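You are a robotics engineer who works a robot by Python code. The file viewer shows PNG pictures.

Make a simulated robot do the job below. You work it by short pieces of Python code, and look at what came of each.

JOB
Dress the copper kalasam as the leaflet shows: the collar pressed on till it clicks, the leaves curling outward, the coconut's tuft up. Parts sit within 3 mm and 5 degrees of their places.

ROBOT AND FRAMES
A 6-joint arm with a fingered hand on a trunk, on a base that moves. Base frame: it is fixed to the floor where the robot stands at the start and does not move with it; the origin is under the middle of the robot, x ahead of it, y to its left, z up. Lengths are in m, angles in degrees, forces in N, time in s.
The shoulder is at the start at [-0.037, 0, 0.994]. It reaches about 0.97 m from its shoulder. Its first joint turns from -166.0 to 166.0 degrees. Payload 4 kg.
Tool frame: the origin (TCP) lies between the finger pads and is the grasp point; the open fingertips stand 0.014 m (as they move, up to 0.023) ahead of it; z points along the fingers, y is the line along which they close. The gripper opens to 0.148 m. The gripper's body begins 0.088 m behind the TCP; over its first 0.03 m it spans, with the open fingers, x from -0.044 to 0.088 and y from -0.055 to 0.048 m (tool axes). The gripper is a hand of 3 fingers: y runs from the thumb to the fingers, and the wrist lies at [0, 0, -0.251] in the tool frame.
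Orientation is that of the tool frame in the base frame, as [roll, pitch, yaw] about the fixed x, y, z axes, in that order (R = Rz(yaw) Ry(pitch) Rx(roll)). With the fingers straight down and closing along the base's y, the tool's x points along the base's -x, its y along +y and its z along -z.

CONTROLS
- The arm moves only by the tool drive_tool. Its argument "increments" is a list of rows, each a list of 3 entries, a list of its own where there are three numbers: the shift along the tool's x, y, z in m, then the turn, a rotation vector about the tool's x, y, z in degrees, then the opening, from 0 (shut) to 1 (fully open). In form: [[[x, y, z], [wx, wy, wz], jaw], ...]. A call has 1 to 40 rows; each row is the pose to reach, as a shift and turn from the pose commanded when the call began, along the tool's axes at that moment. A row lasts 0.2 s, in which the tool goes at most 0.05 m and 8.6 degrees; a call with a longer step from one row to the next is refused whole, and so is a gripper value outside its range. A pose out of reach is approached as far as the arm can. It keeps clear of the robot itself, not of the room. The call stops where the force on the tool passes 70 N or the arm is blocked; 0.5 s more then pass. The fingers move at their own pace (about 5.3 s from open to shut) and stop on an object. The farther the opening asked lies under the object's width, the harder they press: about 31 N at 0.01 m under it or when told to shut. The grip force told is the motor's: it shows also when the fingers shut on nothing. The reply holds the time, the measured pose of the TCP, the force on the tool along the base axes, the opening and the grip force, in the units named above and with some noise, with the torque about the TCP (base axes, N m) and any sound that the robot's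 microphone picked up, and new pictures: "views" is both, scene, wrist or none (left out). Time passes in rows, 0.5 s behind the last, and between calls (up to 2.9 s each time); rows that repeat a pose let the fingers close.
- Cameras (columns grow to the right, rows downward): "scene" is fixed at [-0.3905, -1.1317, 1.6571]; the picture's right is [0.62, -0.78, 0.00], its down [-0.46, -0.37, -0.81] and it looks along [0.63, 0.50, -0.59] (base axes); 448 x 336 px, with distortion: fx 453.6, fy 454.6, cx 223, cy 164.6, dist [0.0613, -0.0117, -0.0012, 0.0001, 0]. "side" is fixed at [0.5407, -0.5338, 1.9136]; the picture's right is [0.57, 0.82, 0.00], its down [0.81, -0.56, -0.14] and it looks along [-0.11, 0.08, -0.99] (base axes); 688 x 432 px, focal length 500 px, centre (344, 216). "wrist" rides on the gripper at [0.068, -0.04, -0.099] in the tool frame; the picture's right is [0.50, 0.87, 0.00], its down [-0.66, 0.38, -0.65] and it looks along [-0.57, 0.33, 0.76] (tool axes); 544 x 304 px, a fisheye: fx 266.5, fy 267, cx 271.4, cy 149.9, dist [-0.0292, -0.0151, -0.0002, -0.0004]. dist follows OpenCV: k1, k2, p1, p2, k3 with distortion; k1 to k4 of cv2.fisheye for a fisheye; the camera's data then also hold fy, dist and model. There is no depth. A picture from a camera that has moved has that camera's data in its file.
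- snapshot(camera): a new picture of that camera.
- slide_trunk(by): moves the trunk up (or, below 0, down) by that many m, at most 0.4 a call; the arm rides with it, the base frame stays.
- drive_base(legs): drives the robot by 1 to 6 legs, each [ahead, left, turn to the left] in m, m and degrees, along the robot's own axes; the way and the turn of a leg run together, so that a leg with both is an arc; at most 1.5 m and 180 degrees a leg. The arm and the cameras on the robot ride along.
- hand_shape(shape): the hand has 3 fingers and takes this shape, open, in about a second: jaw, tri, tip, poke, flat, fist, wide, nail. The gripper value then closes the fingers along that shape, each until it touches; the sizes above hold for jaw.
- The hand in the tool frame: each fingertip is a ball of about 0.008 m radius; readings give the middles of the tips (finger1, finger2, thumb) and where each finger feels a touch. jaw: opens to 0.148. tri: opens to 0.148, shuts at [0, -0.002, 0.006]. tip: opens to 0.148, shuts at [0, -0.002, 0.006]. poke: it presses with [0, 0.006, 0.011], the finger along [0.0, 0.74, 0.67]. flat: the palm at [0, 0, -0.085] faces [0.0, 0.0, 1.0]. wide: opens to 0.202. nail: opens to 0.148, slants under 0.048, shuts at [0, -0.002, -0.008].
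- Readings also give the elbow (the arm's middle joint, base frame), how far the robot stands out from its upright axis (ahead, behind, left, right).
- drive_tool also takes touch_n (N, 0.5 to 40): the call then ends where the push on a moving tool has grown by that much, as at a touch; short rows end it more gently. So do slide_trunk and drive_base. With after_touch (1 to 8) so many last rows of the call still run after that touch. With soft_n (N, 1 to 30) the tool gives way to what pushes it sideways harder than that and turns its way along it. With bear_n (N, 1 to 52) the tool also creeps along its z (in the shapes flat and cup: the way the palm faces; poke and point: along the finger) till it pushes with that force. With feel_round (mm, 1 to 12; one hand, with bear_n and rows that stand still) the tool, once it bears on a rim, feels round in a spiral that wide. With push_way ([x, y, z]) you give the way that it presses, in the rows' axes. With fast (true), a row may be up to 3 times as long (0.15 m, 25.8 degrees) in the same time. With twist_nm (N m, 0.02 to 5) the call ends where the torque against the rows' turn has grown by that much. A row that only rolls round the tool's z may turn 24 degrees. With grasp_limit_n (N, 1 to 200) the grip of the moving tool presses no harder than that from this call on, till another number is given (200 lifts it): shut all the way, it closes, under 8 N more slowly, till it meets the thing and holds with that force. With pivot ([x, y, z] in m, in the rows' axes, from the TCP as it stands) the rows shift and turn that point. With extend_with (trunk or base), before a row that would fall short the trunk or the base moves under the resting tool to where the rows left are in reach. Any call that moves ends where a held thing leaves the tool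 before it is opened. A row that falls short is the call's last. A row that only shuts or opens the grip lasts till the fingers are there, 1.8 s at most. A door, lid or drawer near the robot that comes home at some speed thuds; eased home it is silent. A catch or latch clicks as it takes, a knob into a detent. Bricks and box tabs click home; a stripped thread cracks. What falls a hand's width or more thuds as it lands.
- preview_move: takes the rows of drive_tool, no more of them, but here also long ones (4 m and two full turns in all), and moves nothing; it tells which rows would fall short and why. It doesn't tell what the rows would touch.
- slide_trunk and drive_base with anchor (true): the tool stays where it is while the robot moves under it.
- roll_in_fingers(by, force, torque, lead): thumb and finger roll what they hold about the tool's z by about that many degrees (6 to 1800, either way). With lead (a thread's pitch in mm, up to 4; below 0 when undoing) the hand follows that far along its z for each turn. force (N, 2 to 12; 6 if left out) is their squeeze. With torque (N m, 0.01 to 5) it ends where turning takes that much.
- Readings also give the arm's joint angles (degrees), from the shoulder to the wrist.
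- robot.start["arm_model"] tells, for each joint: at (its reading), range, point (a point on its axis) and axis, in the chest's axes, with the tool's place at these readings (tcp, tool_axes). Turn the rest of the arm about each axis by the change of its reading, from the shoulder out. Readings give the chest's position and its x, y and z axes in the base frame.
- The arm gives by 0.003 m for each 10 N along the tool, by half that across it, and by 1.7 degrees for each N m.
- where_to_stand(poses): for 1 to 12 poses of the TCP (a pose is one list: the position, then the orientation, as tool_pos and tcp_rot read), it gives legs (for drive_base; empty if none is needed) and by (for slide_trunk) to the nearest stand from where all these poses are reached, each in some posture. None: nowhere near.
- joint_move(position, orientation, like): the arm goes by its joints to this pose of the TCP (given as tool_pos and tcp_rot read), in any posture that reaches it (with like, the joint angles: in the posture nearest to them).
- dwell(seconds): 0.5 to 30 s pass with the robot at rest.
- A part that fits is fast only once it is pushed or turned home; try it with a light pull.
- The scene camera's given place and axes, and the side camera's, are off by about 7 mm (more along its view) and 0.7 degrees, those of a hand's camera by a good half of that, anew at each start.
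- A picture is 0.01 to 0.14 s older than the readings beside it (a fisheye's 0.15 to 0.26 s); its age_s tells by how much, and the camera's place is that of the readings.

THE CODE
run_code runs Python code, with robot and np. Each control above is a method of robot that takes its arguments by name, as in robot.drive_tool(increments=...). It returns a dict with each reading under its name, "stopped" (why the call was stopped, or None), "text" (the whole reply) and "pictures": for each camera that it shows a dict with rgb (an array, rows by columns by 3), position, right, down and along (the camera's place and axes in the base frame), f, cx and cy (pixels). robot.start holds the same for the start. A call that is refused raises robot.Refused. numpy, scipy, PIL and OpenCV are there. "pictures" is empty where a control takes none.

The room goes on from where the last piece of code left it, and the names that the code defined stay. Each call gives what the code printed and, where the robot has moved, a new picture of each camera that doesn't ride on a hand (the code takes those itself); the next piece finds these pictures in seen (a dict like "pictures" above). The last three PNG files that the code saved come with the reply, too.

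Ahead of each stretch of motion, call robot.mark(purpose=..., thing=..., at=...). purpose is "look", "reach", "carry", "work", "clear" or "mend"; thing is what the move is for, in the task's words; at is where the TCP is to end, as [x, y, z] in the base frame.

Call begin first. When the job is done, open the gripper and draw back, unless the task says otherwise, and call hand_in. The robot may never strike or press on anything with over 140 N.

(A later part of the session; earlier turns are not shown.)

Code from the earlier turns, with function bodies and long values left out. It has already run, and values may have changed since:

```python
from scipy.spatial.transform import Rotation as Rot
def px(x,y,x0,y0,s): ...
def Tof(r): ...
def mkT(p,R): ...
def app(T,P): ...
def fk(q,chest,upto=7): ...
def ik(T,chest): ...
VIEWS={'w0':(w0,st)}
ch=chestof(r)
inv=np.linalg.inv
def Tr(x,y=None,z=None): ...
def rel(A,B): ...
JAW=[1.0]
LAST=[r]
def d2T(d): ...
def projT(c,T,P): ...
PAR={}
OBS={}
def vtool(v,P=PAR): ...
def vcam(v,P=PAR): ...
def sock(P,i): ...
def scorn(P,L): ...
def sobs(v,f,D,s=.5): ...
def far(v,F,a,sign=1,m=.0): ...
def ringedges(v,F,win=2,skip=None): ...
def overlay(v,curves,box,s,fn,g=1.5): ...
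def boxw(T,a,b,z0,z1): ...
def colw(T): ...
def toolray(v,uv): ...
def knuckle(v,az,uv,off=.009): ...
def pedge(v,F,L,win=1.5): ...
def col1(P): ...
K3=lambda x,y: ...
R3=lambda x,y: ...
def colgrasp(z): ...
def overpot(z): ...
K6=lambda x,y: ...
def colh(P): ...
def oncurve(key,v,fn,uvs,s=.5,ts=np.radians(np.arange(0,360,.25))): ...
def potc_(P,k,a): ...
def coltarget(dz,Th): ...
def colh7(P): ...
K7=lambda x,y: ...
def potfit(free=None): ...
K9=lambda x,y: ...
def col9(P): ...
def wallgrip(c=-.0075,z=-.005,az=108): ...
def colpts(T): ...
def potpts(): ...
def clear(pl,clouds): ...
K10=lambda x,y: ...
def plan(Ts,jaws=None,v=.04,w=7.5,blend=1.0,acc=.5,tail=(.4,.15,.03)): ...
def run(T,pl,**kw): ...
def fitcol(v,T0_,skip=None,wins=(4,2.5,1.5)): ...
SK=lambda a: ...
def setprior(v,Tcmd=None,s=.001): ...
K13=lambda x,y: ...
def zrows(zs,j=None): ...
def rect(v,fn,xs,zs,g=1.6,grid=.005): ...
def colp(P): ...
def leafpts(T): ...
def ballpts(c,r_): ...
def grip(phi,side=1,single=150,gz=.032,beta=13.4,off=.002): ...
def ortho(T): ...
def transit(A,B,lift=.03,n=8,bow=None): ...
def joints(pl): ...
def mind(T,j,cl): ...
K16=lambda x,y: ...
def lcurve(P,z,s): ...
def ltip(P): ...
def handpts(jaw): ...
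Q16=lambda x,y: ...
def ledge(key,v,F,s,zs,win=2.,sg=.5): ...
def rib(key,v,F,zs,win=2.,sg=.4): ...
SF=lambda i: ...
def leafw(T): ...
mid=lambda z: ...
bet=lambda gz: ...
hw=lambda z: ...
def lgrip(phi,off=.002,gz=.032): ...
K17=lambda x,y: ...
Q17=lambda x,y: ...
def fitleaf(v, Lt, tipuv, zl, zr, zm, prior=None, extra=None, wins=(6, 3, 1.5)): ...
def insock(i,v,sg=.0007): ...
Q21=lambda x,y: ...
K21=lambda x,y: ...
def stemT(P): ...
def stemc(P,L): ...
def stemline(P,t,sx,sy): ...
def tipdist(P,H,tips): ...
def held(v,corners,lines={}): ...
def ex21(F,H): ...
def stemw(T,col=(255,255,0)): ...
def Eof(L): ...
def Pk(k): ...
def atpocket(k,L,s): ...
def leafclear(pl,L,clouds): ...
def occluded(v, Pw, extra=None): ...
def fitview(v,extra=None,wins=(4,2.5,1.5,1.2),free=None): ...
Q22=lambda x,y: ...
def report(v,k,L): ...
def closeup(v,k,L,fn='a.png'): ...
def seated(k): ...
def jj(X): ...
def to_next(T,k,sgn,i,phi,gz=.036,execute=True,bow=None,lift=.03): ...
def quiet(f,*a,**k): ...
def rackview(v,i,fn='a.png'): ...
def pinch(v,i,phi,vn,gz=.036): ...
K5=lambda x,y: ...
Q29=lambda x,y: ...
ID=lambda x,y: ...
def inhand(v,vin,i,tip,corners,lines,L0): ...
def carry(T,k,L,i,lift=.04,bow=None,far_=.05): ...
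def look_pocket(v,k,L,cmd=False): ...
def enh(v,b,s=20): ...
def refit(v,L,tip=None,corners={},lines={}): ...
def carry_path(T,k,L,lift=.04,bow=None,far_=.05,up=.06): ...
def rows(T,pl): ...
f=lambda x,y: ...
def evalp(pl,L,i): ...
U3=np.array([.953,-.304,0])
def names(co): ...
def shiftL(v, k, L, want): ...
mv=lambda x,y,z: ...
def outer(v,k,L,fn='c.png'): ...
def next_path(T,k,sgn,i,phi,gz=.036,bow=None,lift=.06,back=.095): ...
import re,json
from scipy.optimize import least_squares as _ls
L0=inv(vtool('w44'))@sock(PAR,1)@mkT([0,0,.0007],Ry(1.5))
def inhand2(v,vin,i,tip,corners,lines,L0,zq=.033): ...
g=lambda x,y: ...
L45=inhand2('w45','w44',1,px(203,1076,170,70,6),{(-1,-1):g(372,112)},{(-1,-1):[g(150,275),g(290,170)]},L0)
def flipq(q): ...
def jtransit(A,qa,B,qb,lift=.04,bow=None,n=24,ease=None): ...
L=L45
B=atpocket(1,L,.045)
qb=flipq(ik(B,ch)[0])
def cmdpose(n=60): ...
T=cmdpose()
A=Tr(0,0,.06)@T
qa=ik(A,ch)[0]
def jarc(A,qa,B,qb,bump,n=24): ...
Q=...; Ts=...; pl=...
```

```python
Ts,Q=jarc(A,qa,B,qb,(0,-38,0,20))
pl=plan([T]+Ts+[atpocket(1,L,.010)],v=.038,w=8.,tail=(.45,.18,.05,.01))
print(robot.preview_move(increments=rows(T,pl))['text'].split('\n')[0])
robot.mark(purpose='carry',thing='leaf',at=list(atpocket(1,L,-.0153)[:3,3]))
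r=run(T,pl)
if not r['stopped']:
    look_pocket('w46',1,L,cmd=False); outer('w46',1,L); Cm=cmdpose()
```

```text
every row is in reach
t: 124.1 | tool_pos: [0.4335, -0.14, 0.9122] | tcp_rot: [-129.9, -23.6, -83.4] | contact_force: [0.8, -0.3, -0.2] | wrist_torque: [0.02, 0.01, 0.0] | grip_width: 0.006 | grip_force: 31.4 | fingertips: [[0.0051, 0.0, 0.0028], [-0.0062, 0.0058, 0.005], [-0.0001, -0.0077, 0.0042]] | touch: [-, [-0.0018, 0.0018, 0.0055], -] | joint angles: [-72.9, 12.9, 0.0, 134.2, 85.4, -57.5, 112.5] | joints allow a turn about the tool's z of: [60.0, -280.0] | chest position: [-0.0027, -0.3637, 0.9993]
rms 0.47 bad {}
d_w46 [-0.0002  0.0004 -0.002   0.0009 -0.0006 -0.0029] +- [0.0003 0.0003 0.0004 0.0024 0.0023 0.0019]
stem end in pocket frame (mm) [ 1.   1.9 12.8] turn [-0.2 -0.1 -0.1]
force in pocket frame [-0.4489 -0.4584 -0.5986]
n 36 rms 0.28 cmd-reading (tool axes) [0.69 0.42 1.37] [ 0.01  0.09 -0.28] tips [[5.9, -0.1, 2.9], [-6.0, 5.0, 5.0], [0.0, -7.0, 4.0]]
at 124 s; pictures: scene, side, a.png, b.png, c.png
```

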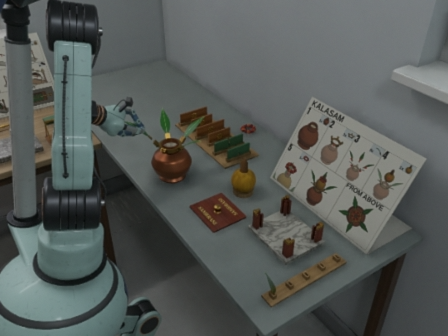

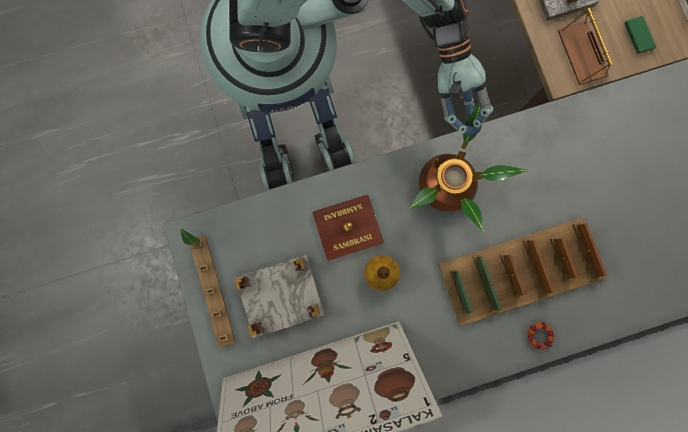

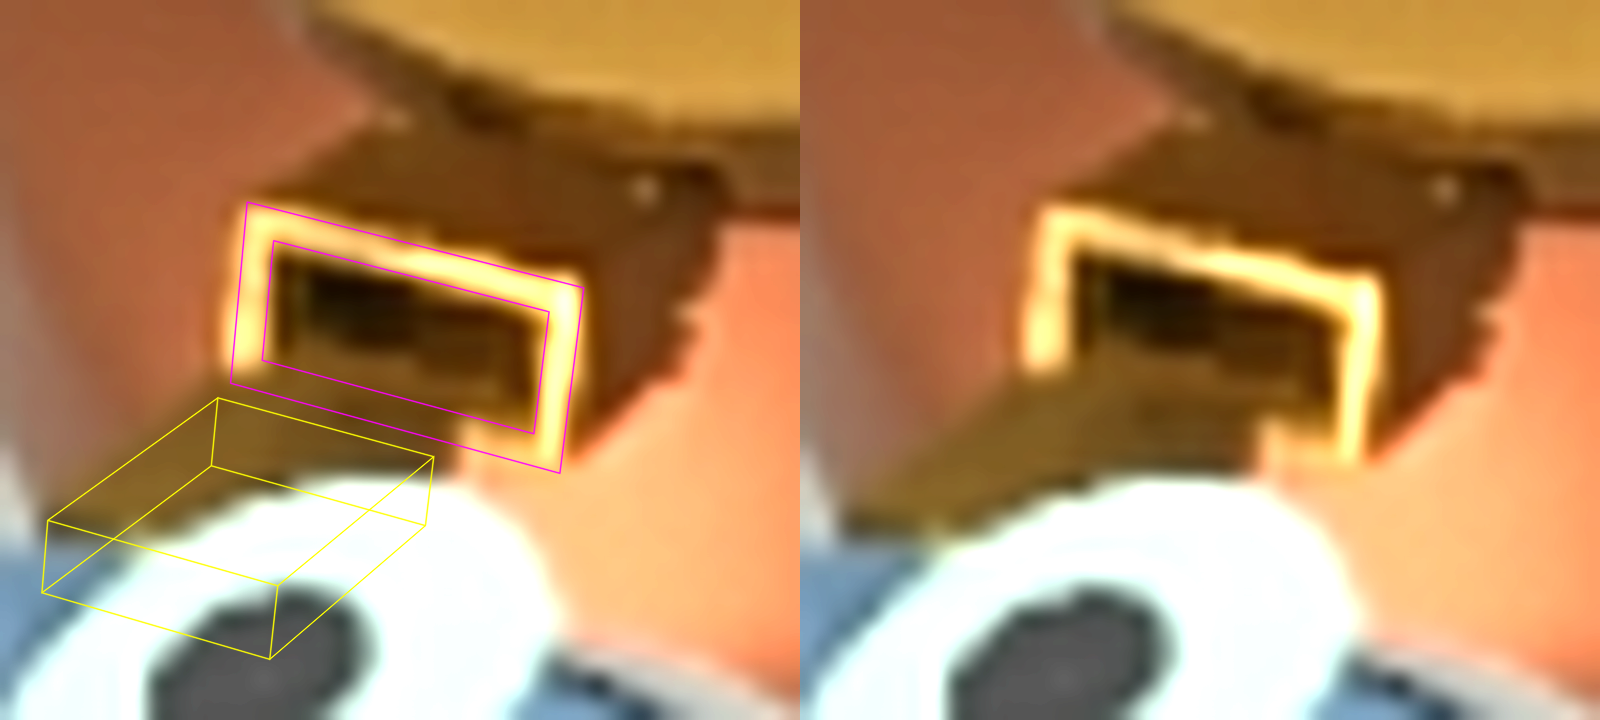

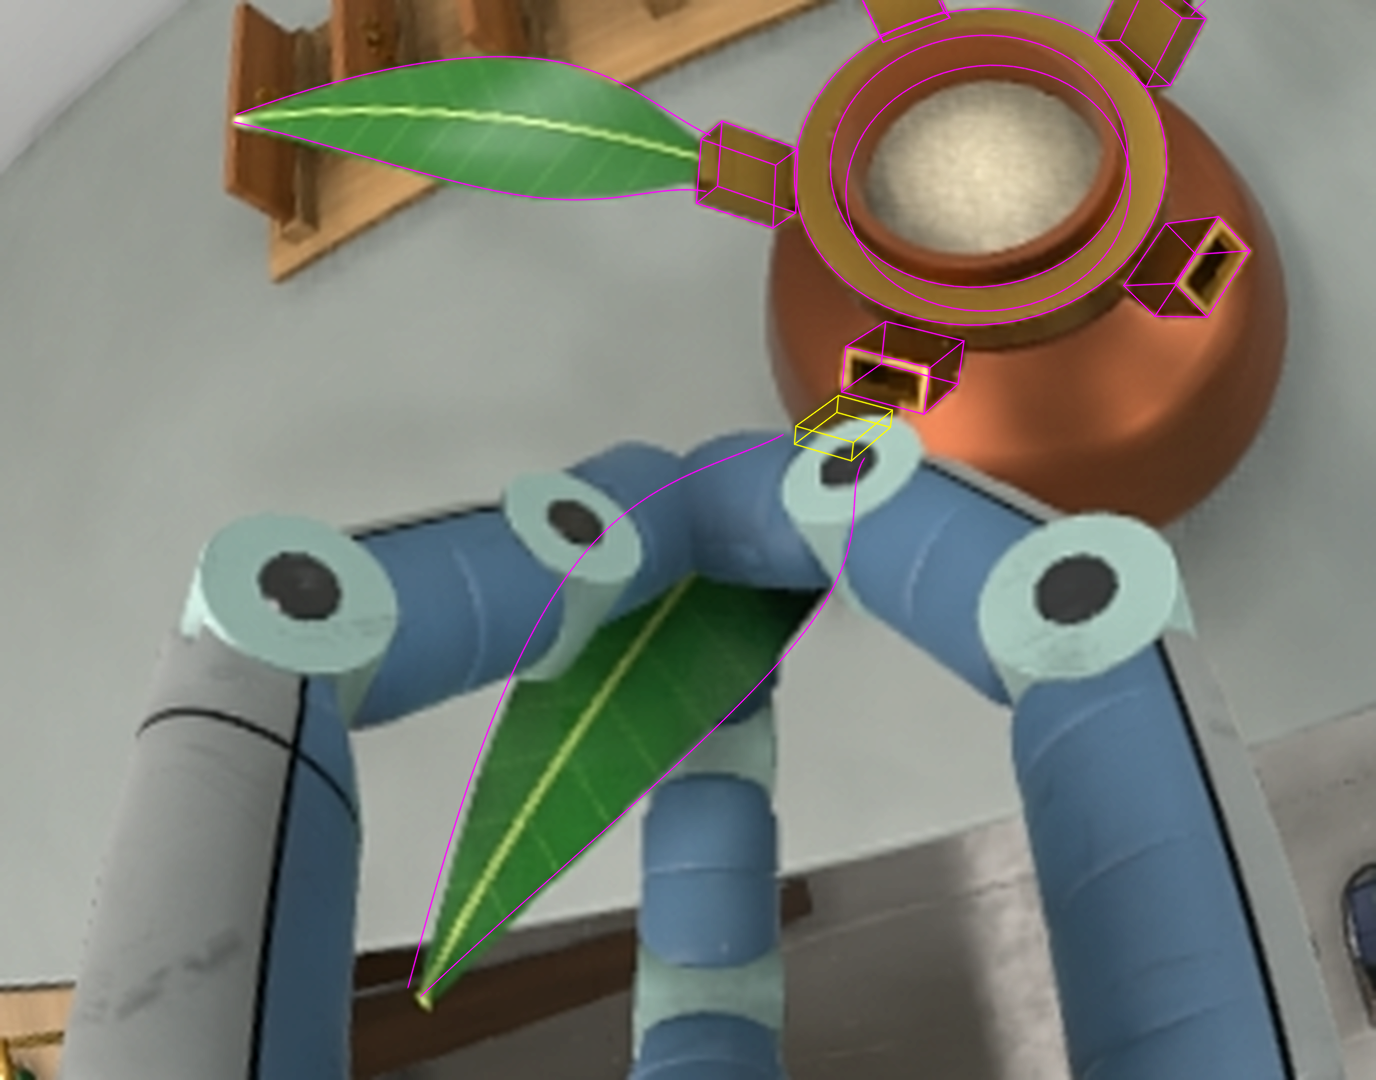

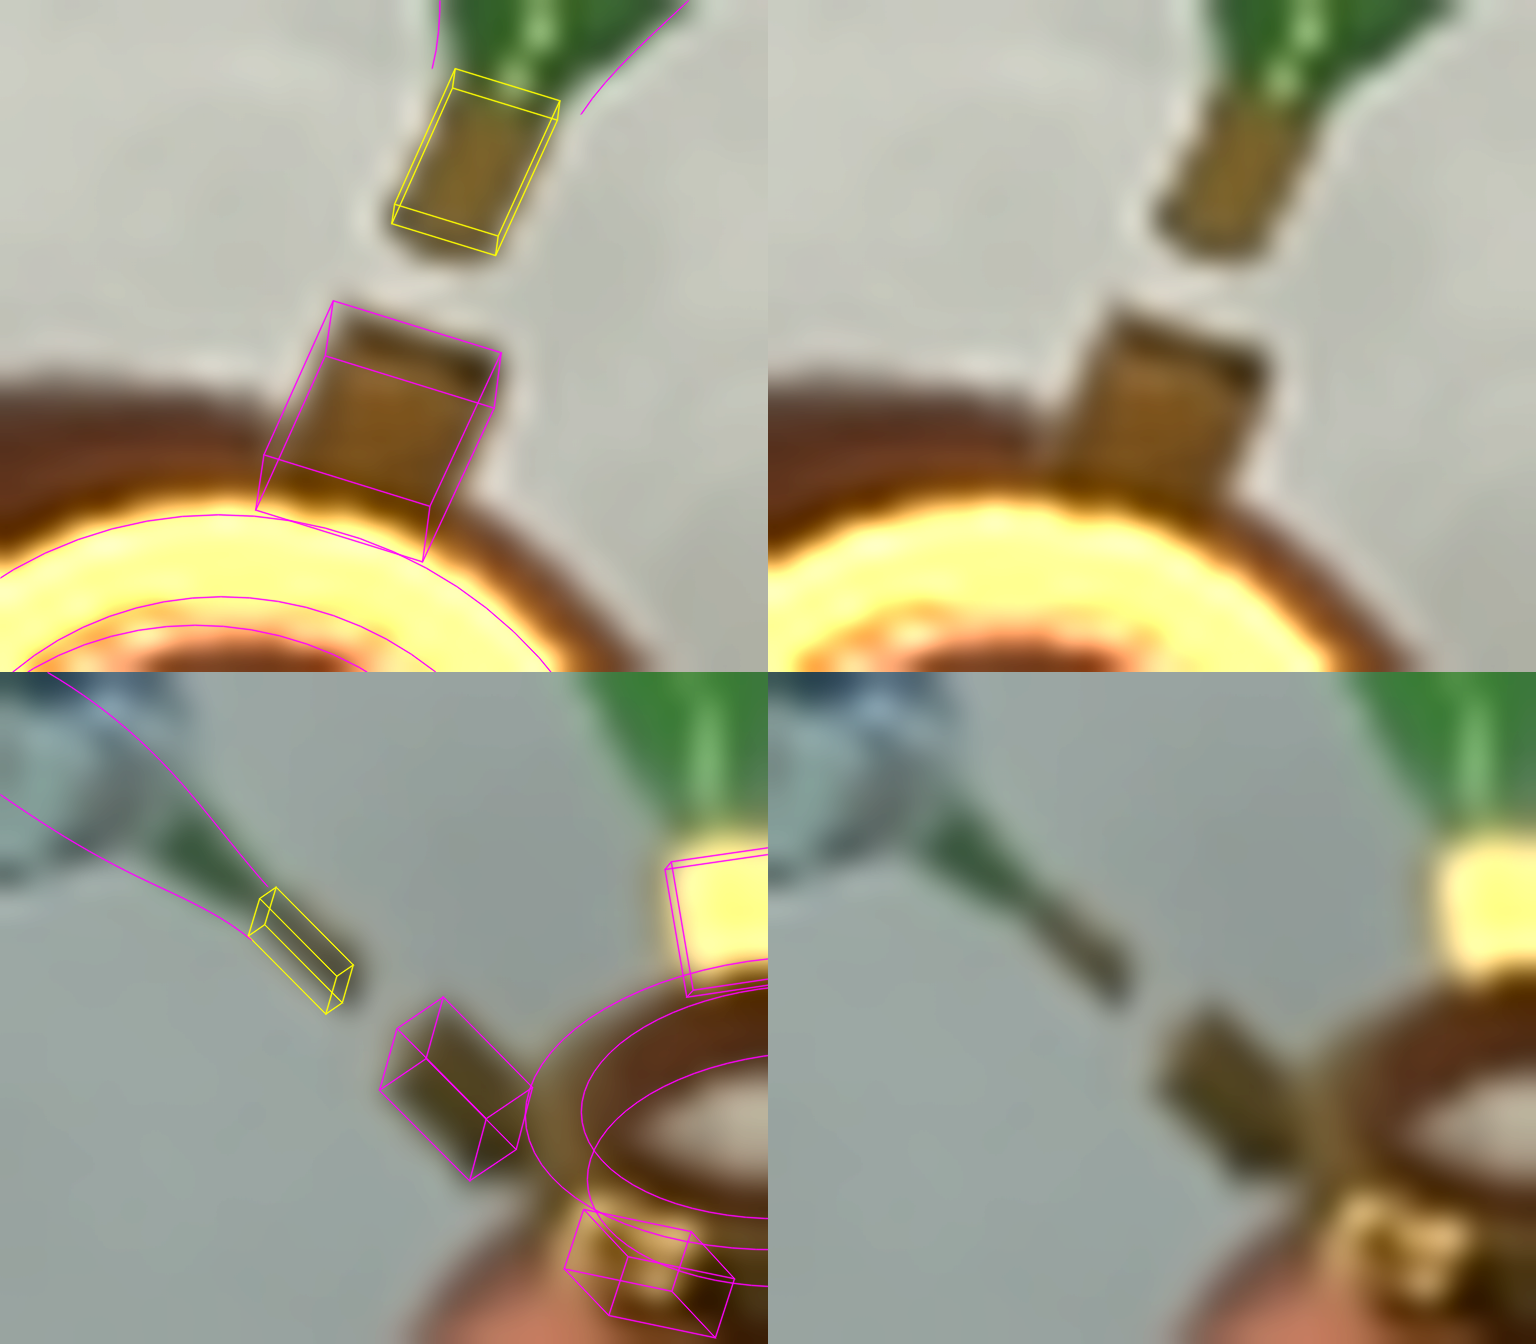

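```python
def cpx(v,k):
    c=projT(VIEWS[v][0],vcam(v),Pk(k)[:3,3])[0].astype(int); return lambda x,y:px(x,y,c[0]-24,c[1]-20,16)
g=cpx('w46',1)
L46=refit('w46',L45,tip=px(426,1008,100,0,4),corners={(-1,1):g(470,410)},lines={(-1,-1):[g(150,425),g(220,376)]}); report('w46',1,L46)
p_=rel(Pk(1),vtool('w46')@Eof(L46))[0]
L=shiftL('w46',1,L46,[(p_[0]*2-.0001)/3,(p_[1]+.0025)/2,p_[2]]); report('w46',1,L)
T=vtool('w46')@inv(Tof(LAST[0]))@Cm; print('with tracking error gone',rel(Pk(1),T@Eof(L)))
r=run(T,plan([T,atpocket(1,L,.005),atpocket(1,L,.002)],v=.005,tail=(.4,.1,.01)),touch_n=3)
look_pocket('w47',1,L,cmd=True); outer('w47',1,L); Cm=cmdpose()
print('with tracking error gone',rel(Pk(1),vtool('w47')@inv(Tof(LAST[0]))@Cm@Eof(L)))
```

```text
rms 0.96 bad {('ltip', 'w46'): 2.1}
(np.int64(10), np.int64(15), np.int64(16)) [-0.0001  0.0001 -0.0001] [1.4568 2.42   2.8683] +- [0.0002 0.0002 0.0002] [0.3522 0.4506 0.4535]
stem end in pocket frame (mm) [-1.2  2.8 12.9] turn [1.2 2.4 2.8]
stem end in pocket frame (mm) [-0.8  2.7 12.9] turn [1.2 2.4 2.8]
with tracking error gone (array([-0.0016,  0.0026,  0.0114]), array([1.2702, 2.5679, 3.0148]))
t: 125.5 | tool_pos: [0.4385, -0.1456, 0.9053] | tcp_rot: [-128.8, -20.3, -85.5] | contact_force: [-0.1, -0.3, 0.4] | wrist_torque: [-0.03, -0.01, 0.0] | grip_width: 0.006 | grip_force: 30.7 | fingertips: [[0.0051, 0.0, 0.0028], [-0.0062, 0.0058, 0.005], [-0.0001, -0.0077, 0.0042]] | touch: [-, [-0.0013, 0.002, 0.0053], -] | joint angles: [-71.4, 13.4, 0.0, 134.9, 82.7, -56.4, 118.2] | joints allow a turn about the tool's z of: [50.0, -290.0] | chest position: [-0.0027, -0.3636, 0.9993]
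rms 0.47 bad {}
d_w47 [-0.0002  0.0003 -0.0005  0.0007 -0.0001 -0.0004] +- [0.0002 0.0003 0.0003 0.0024 0.0024 0.0019]
stem end in pocket frame (mm) [0.6 0.2 1.6] turn [ 0.2 -0.1 -0. ]
force in pocket frame [-0.3863  0.2604  0.2072]
n 37 rms 0.27 cmd-reading (tool axes) [-0.81 -0.24  1.11] [ 0.11 -0.12 -0.03] tips [[6.0, 0.0, 3.0], [-6.1, 5.0, 5.1], [-0.0, -7.0, 4.2]]
with tracking error gone (array([ 0.0011, -0.0011,  0.0009]), array([ 0.0745, -0.1293,  0.0316]))
at 126 s; pictures: scene, side, a.png, b.png, c.png
```

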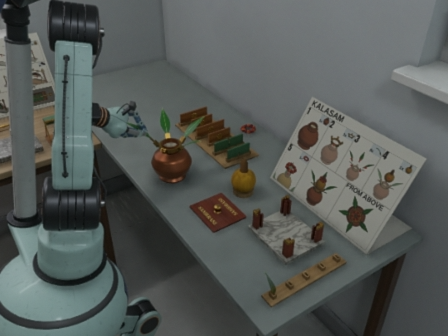

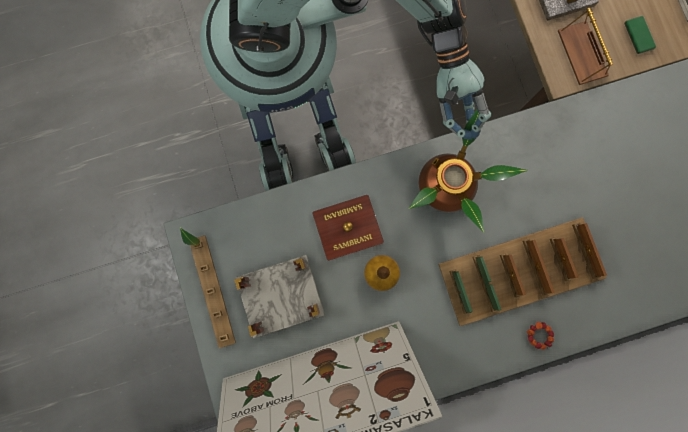

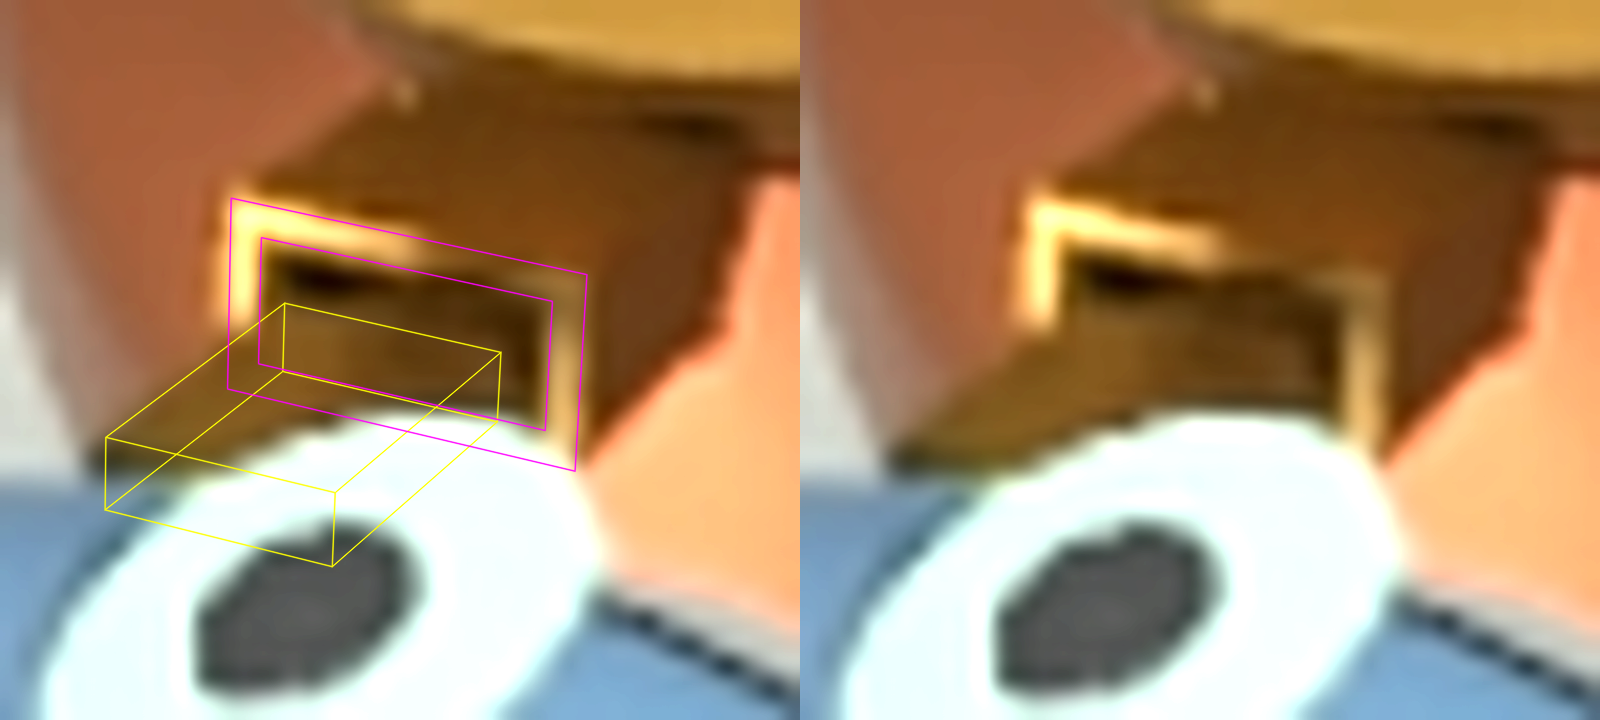

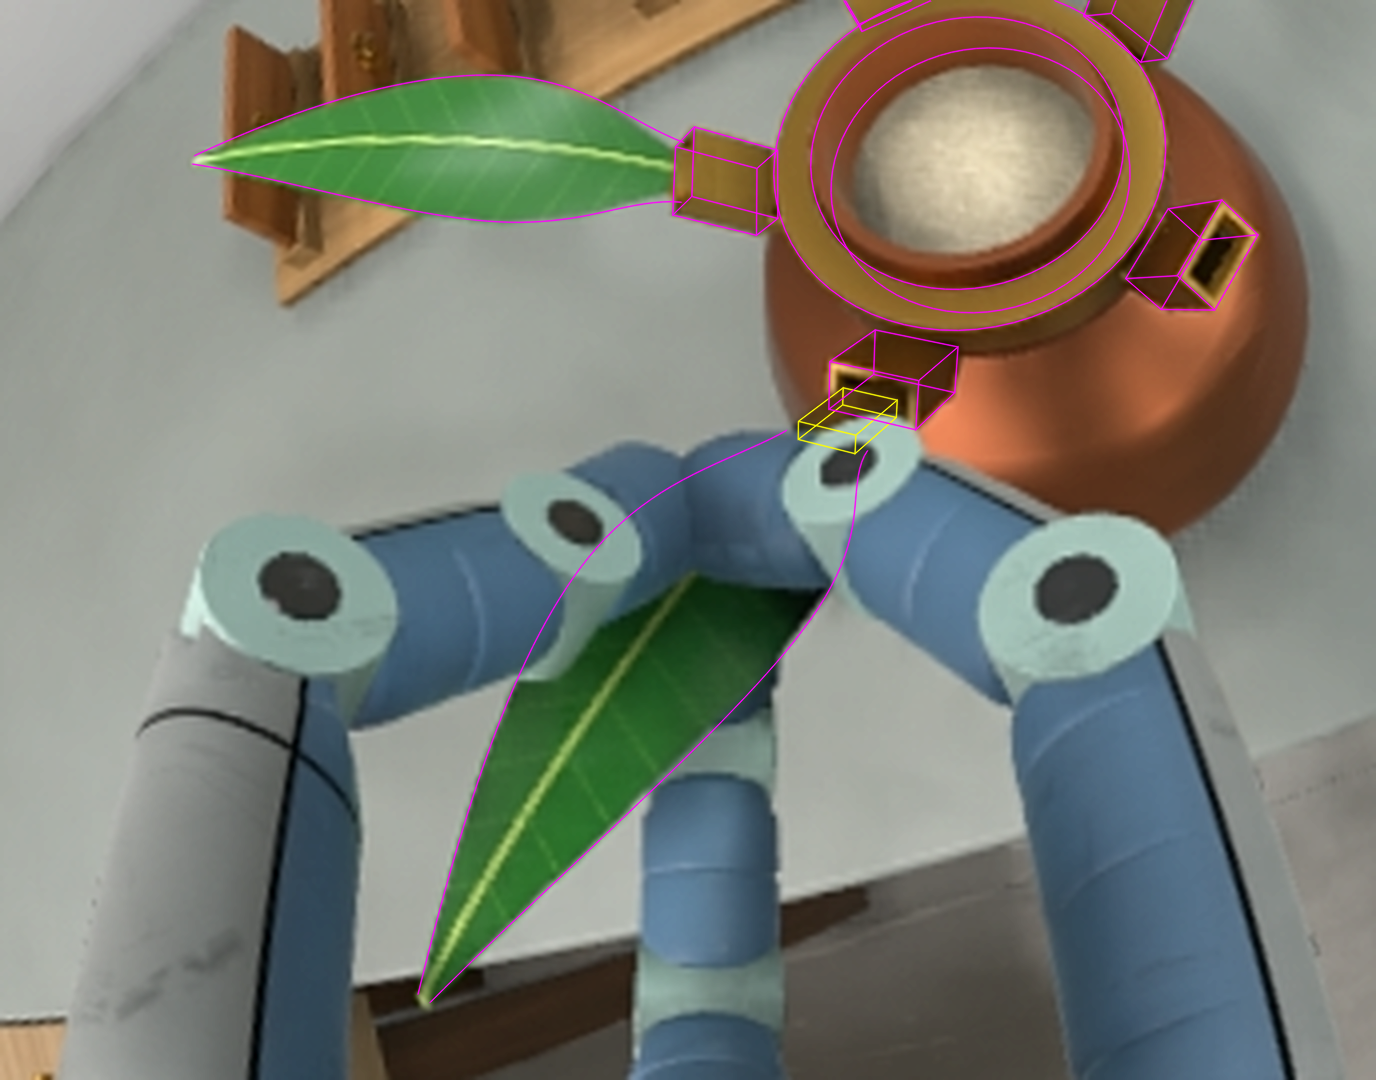

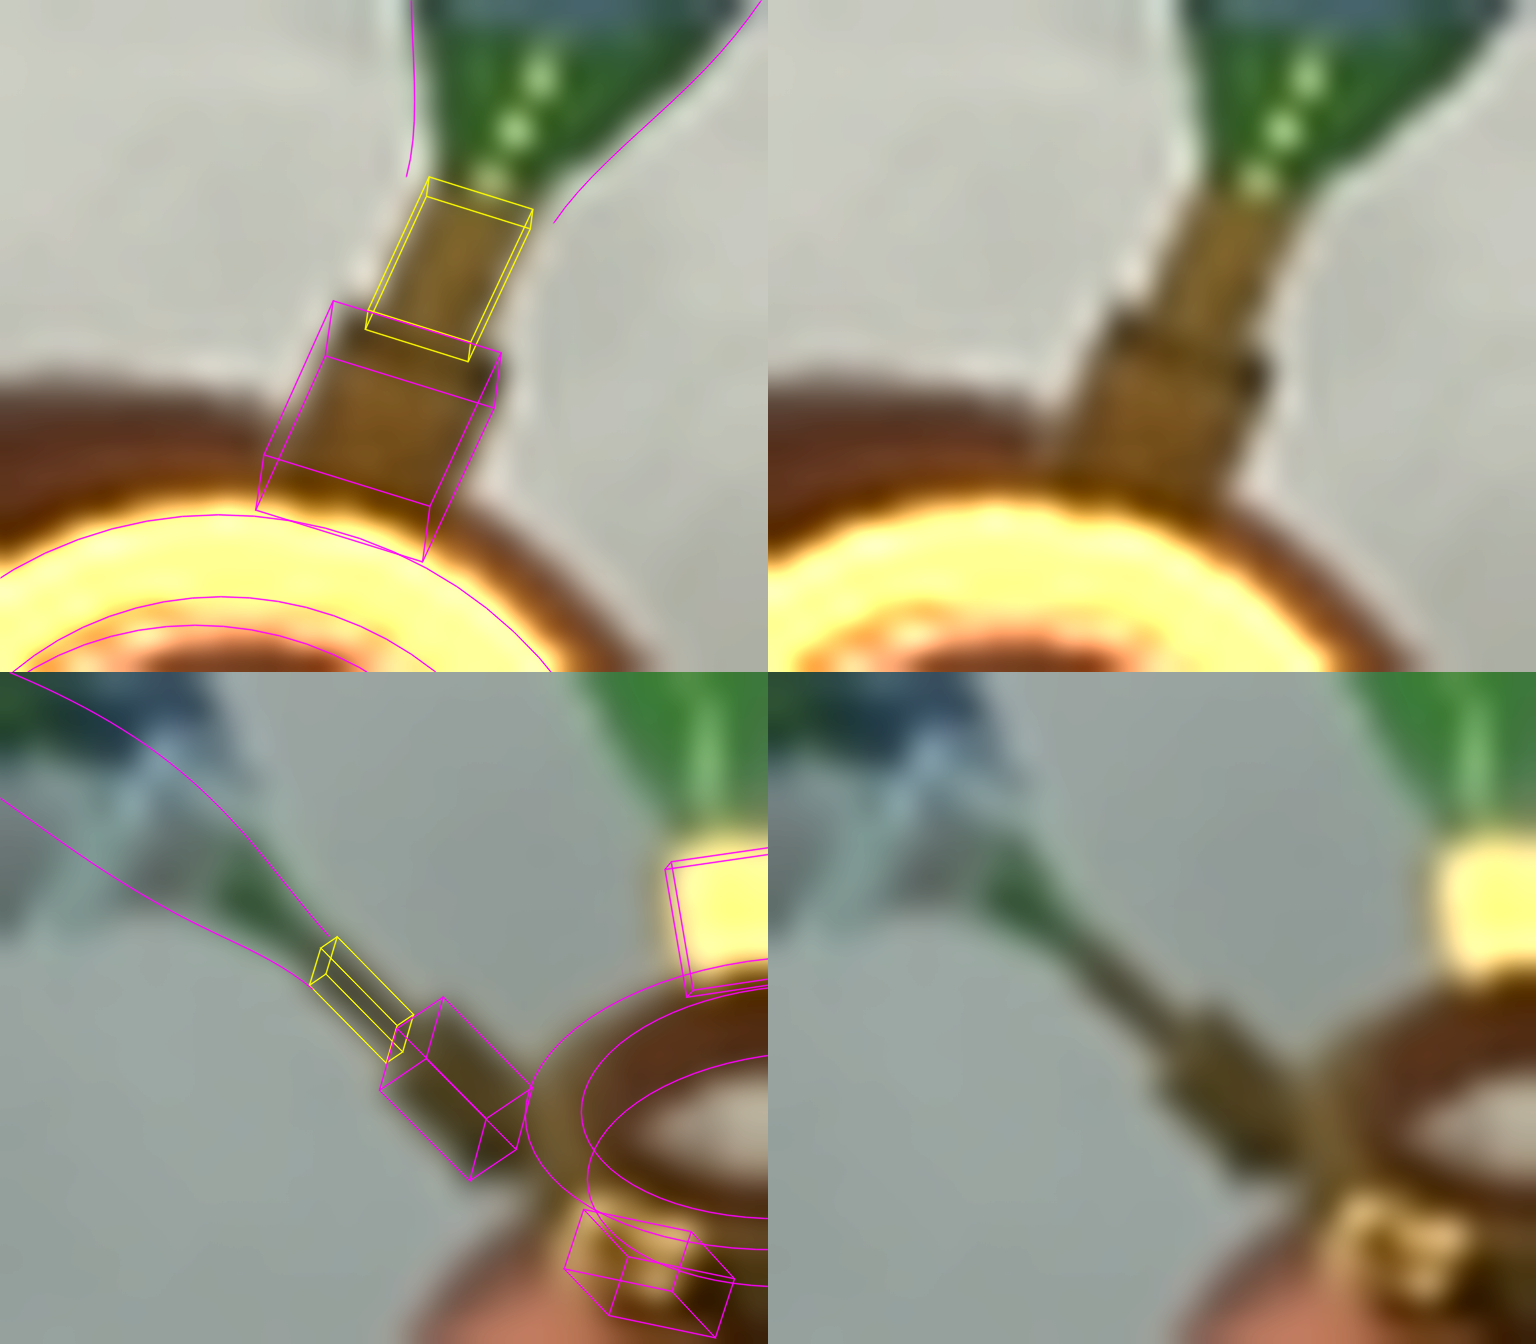

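```python
T=vtool('w47'); Rp=Pk(1)[:3,:3]; mv=lambda x,y,z:Tr(Rp@np.array([x,y,z]))@T
robot.mark(purpose='work',thing='leaf',at=list(atpocket(1,L,-.0153)[:3,3]))
pl=[(mv(-.0004,.0003,-.0008),0.)]+[(mv(-.0005,.0005,z),0.) for z in np.arange(-.003,-.021,-.0024)]
r=run(T,pl,touch_n=3)
look_pocket('w48',1,L,cmd=False); outer('w48',1,L)
```

```text
t: 128.0 | tool_pos: [0.4454, -0.1527, 0.892] | tcp_rot: [-128.8, -20.3, -85.5] | contact_force: [0.0, 0.6, 0.4] | wrist_torque: [0.05, -0.03, 0.05] | grip_width: 0.006 | grip_force: 30.9 | fingertips: [[0.0051, 0.0, 0.0028], [-0.0062, 0.0058, 0.005], [-0.0001, -0.0077, 0.0042]] | touch: [-, [-0.0016, 0.0023, 0.005], -] | joint angles: [-69.3, 14.8, 0.0, 135.7, 79.3, -55.6, 121.0] | joints allow a turn about the tool's z of: [50.0, -290.0] | chest position: [-0.0028, -0.3636, 0.9992] | stopped in row 9: the force on the tool changed by as much as was asked; the commanded pose now lies on the row's line, as far along as the tool got
STOPPED stopped in row 9: the force on the tool changed by as much as was asked; the commanded pose now lies on the row's line, as far along as the tool got
rms 0.61 bad {}
d_w48 [-0.0005  0.0013 -0.0003  0.0002 -0.0028 -0.0022] +- [0.0002 0.0002 0.0003 0.0024 0.0024 0.0019]
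stem end in pocket frame (mm) [  0.4   0.  -15.4] turn [ 0.2 -0.1 -0. ]
force in pocket frame [ 0.1353 -0.3611  0.6094]
at 128 s; pictures: scene, side, a.png, b.png, c.png
```

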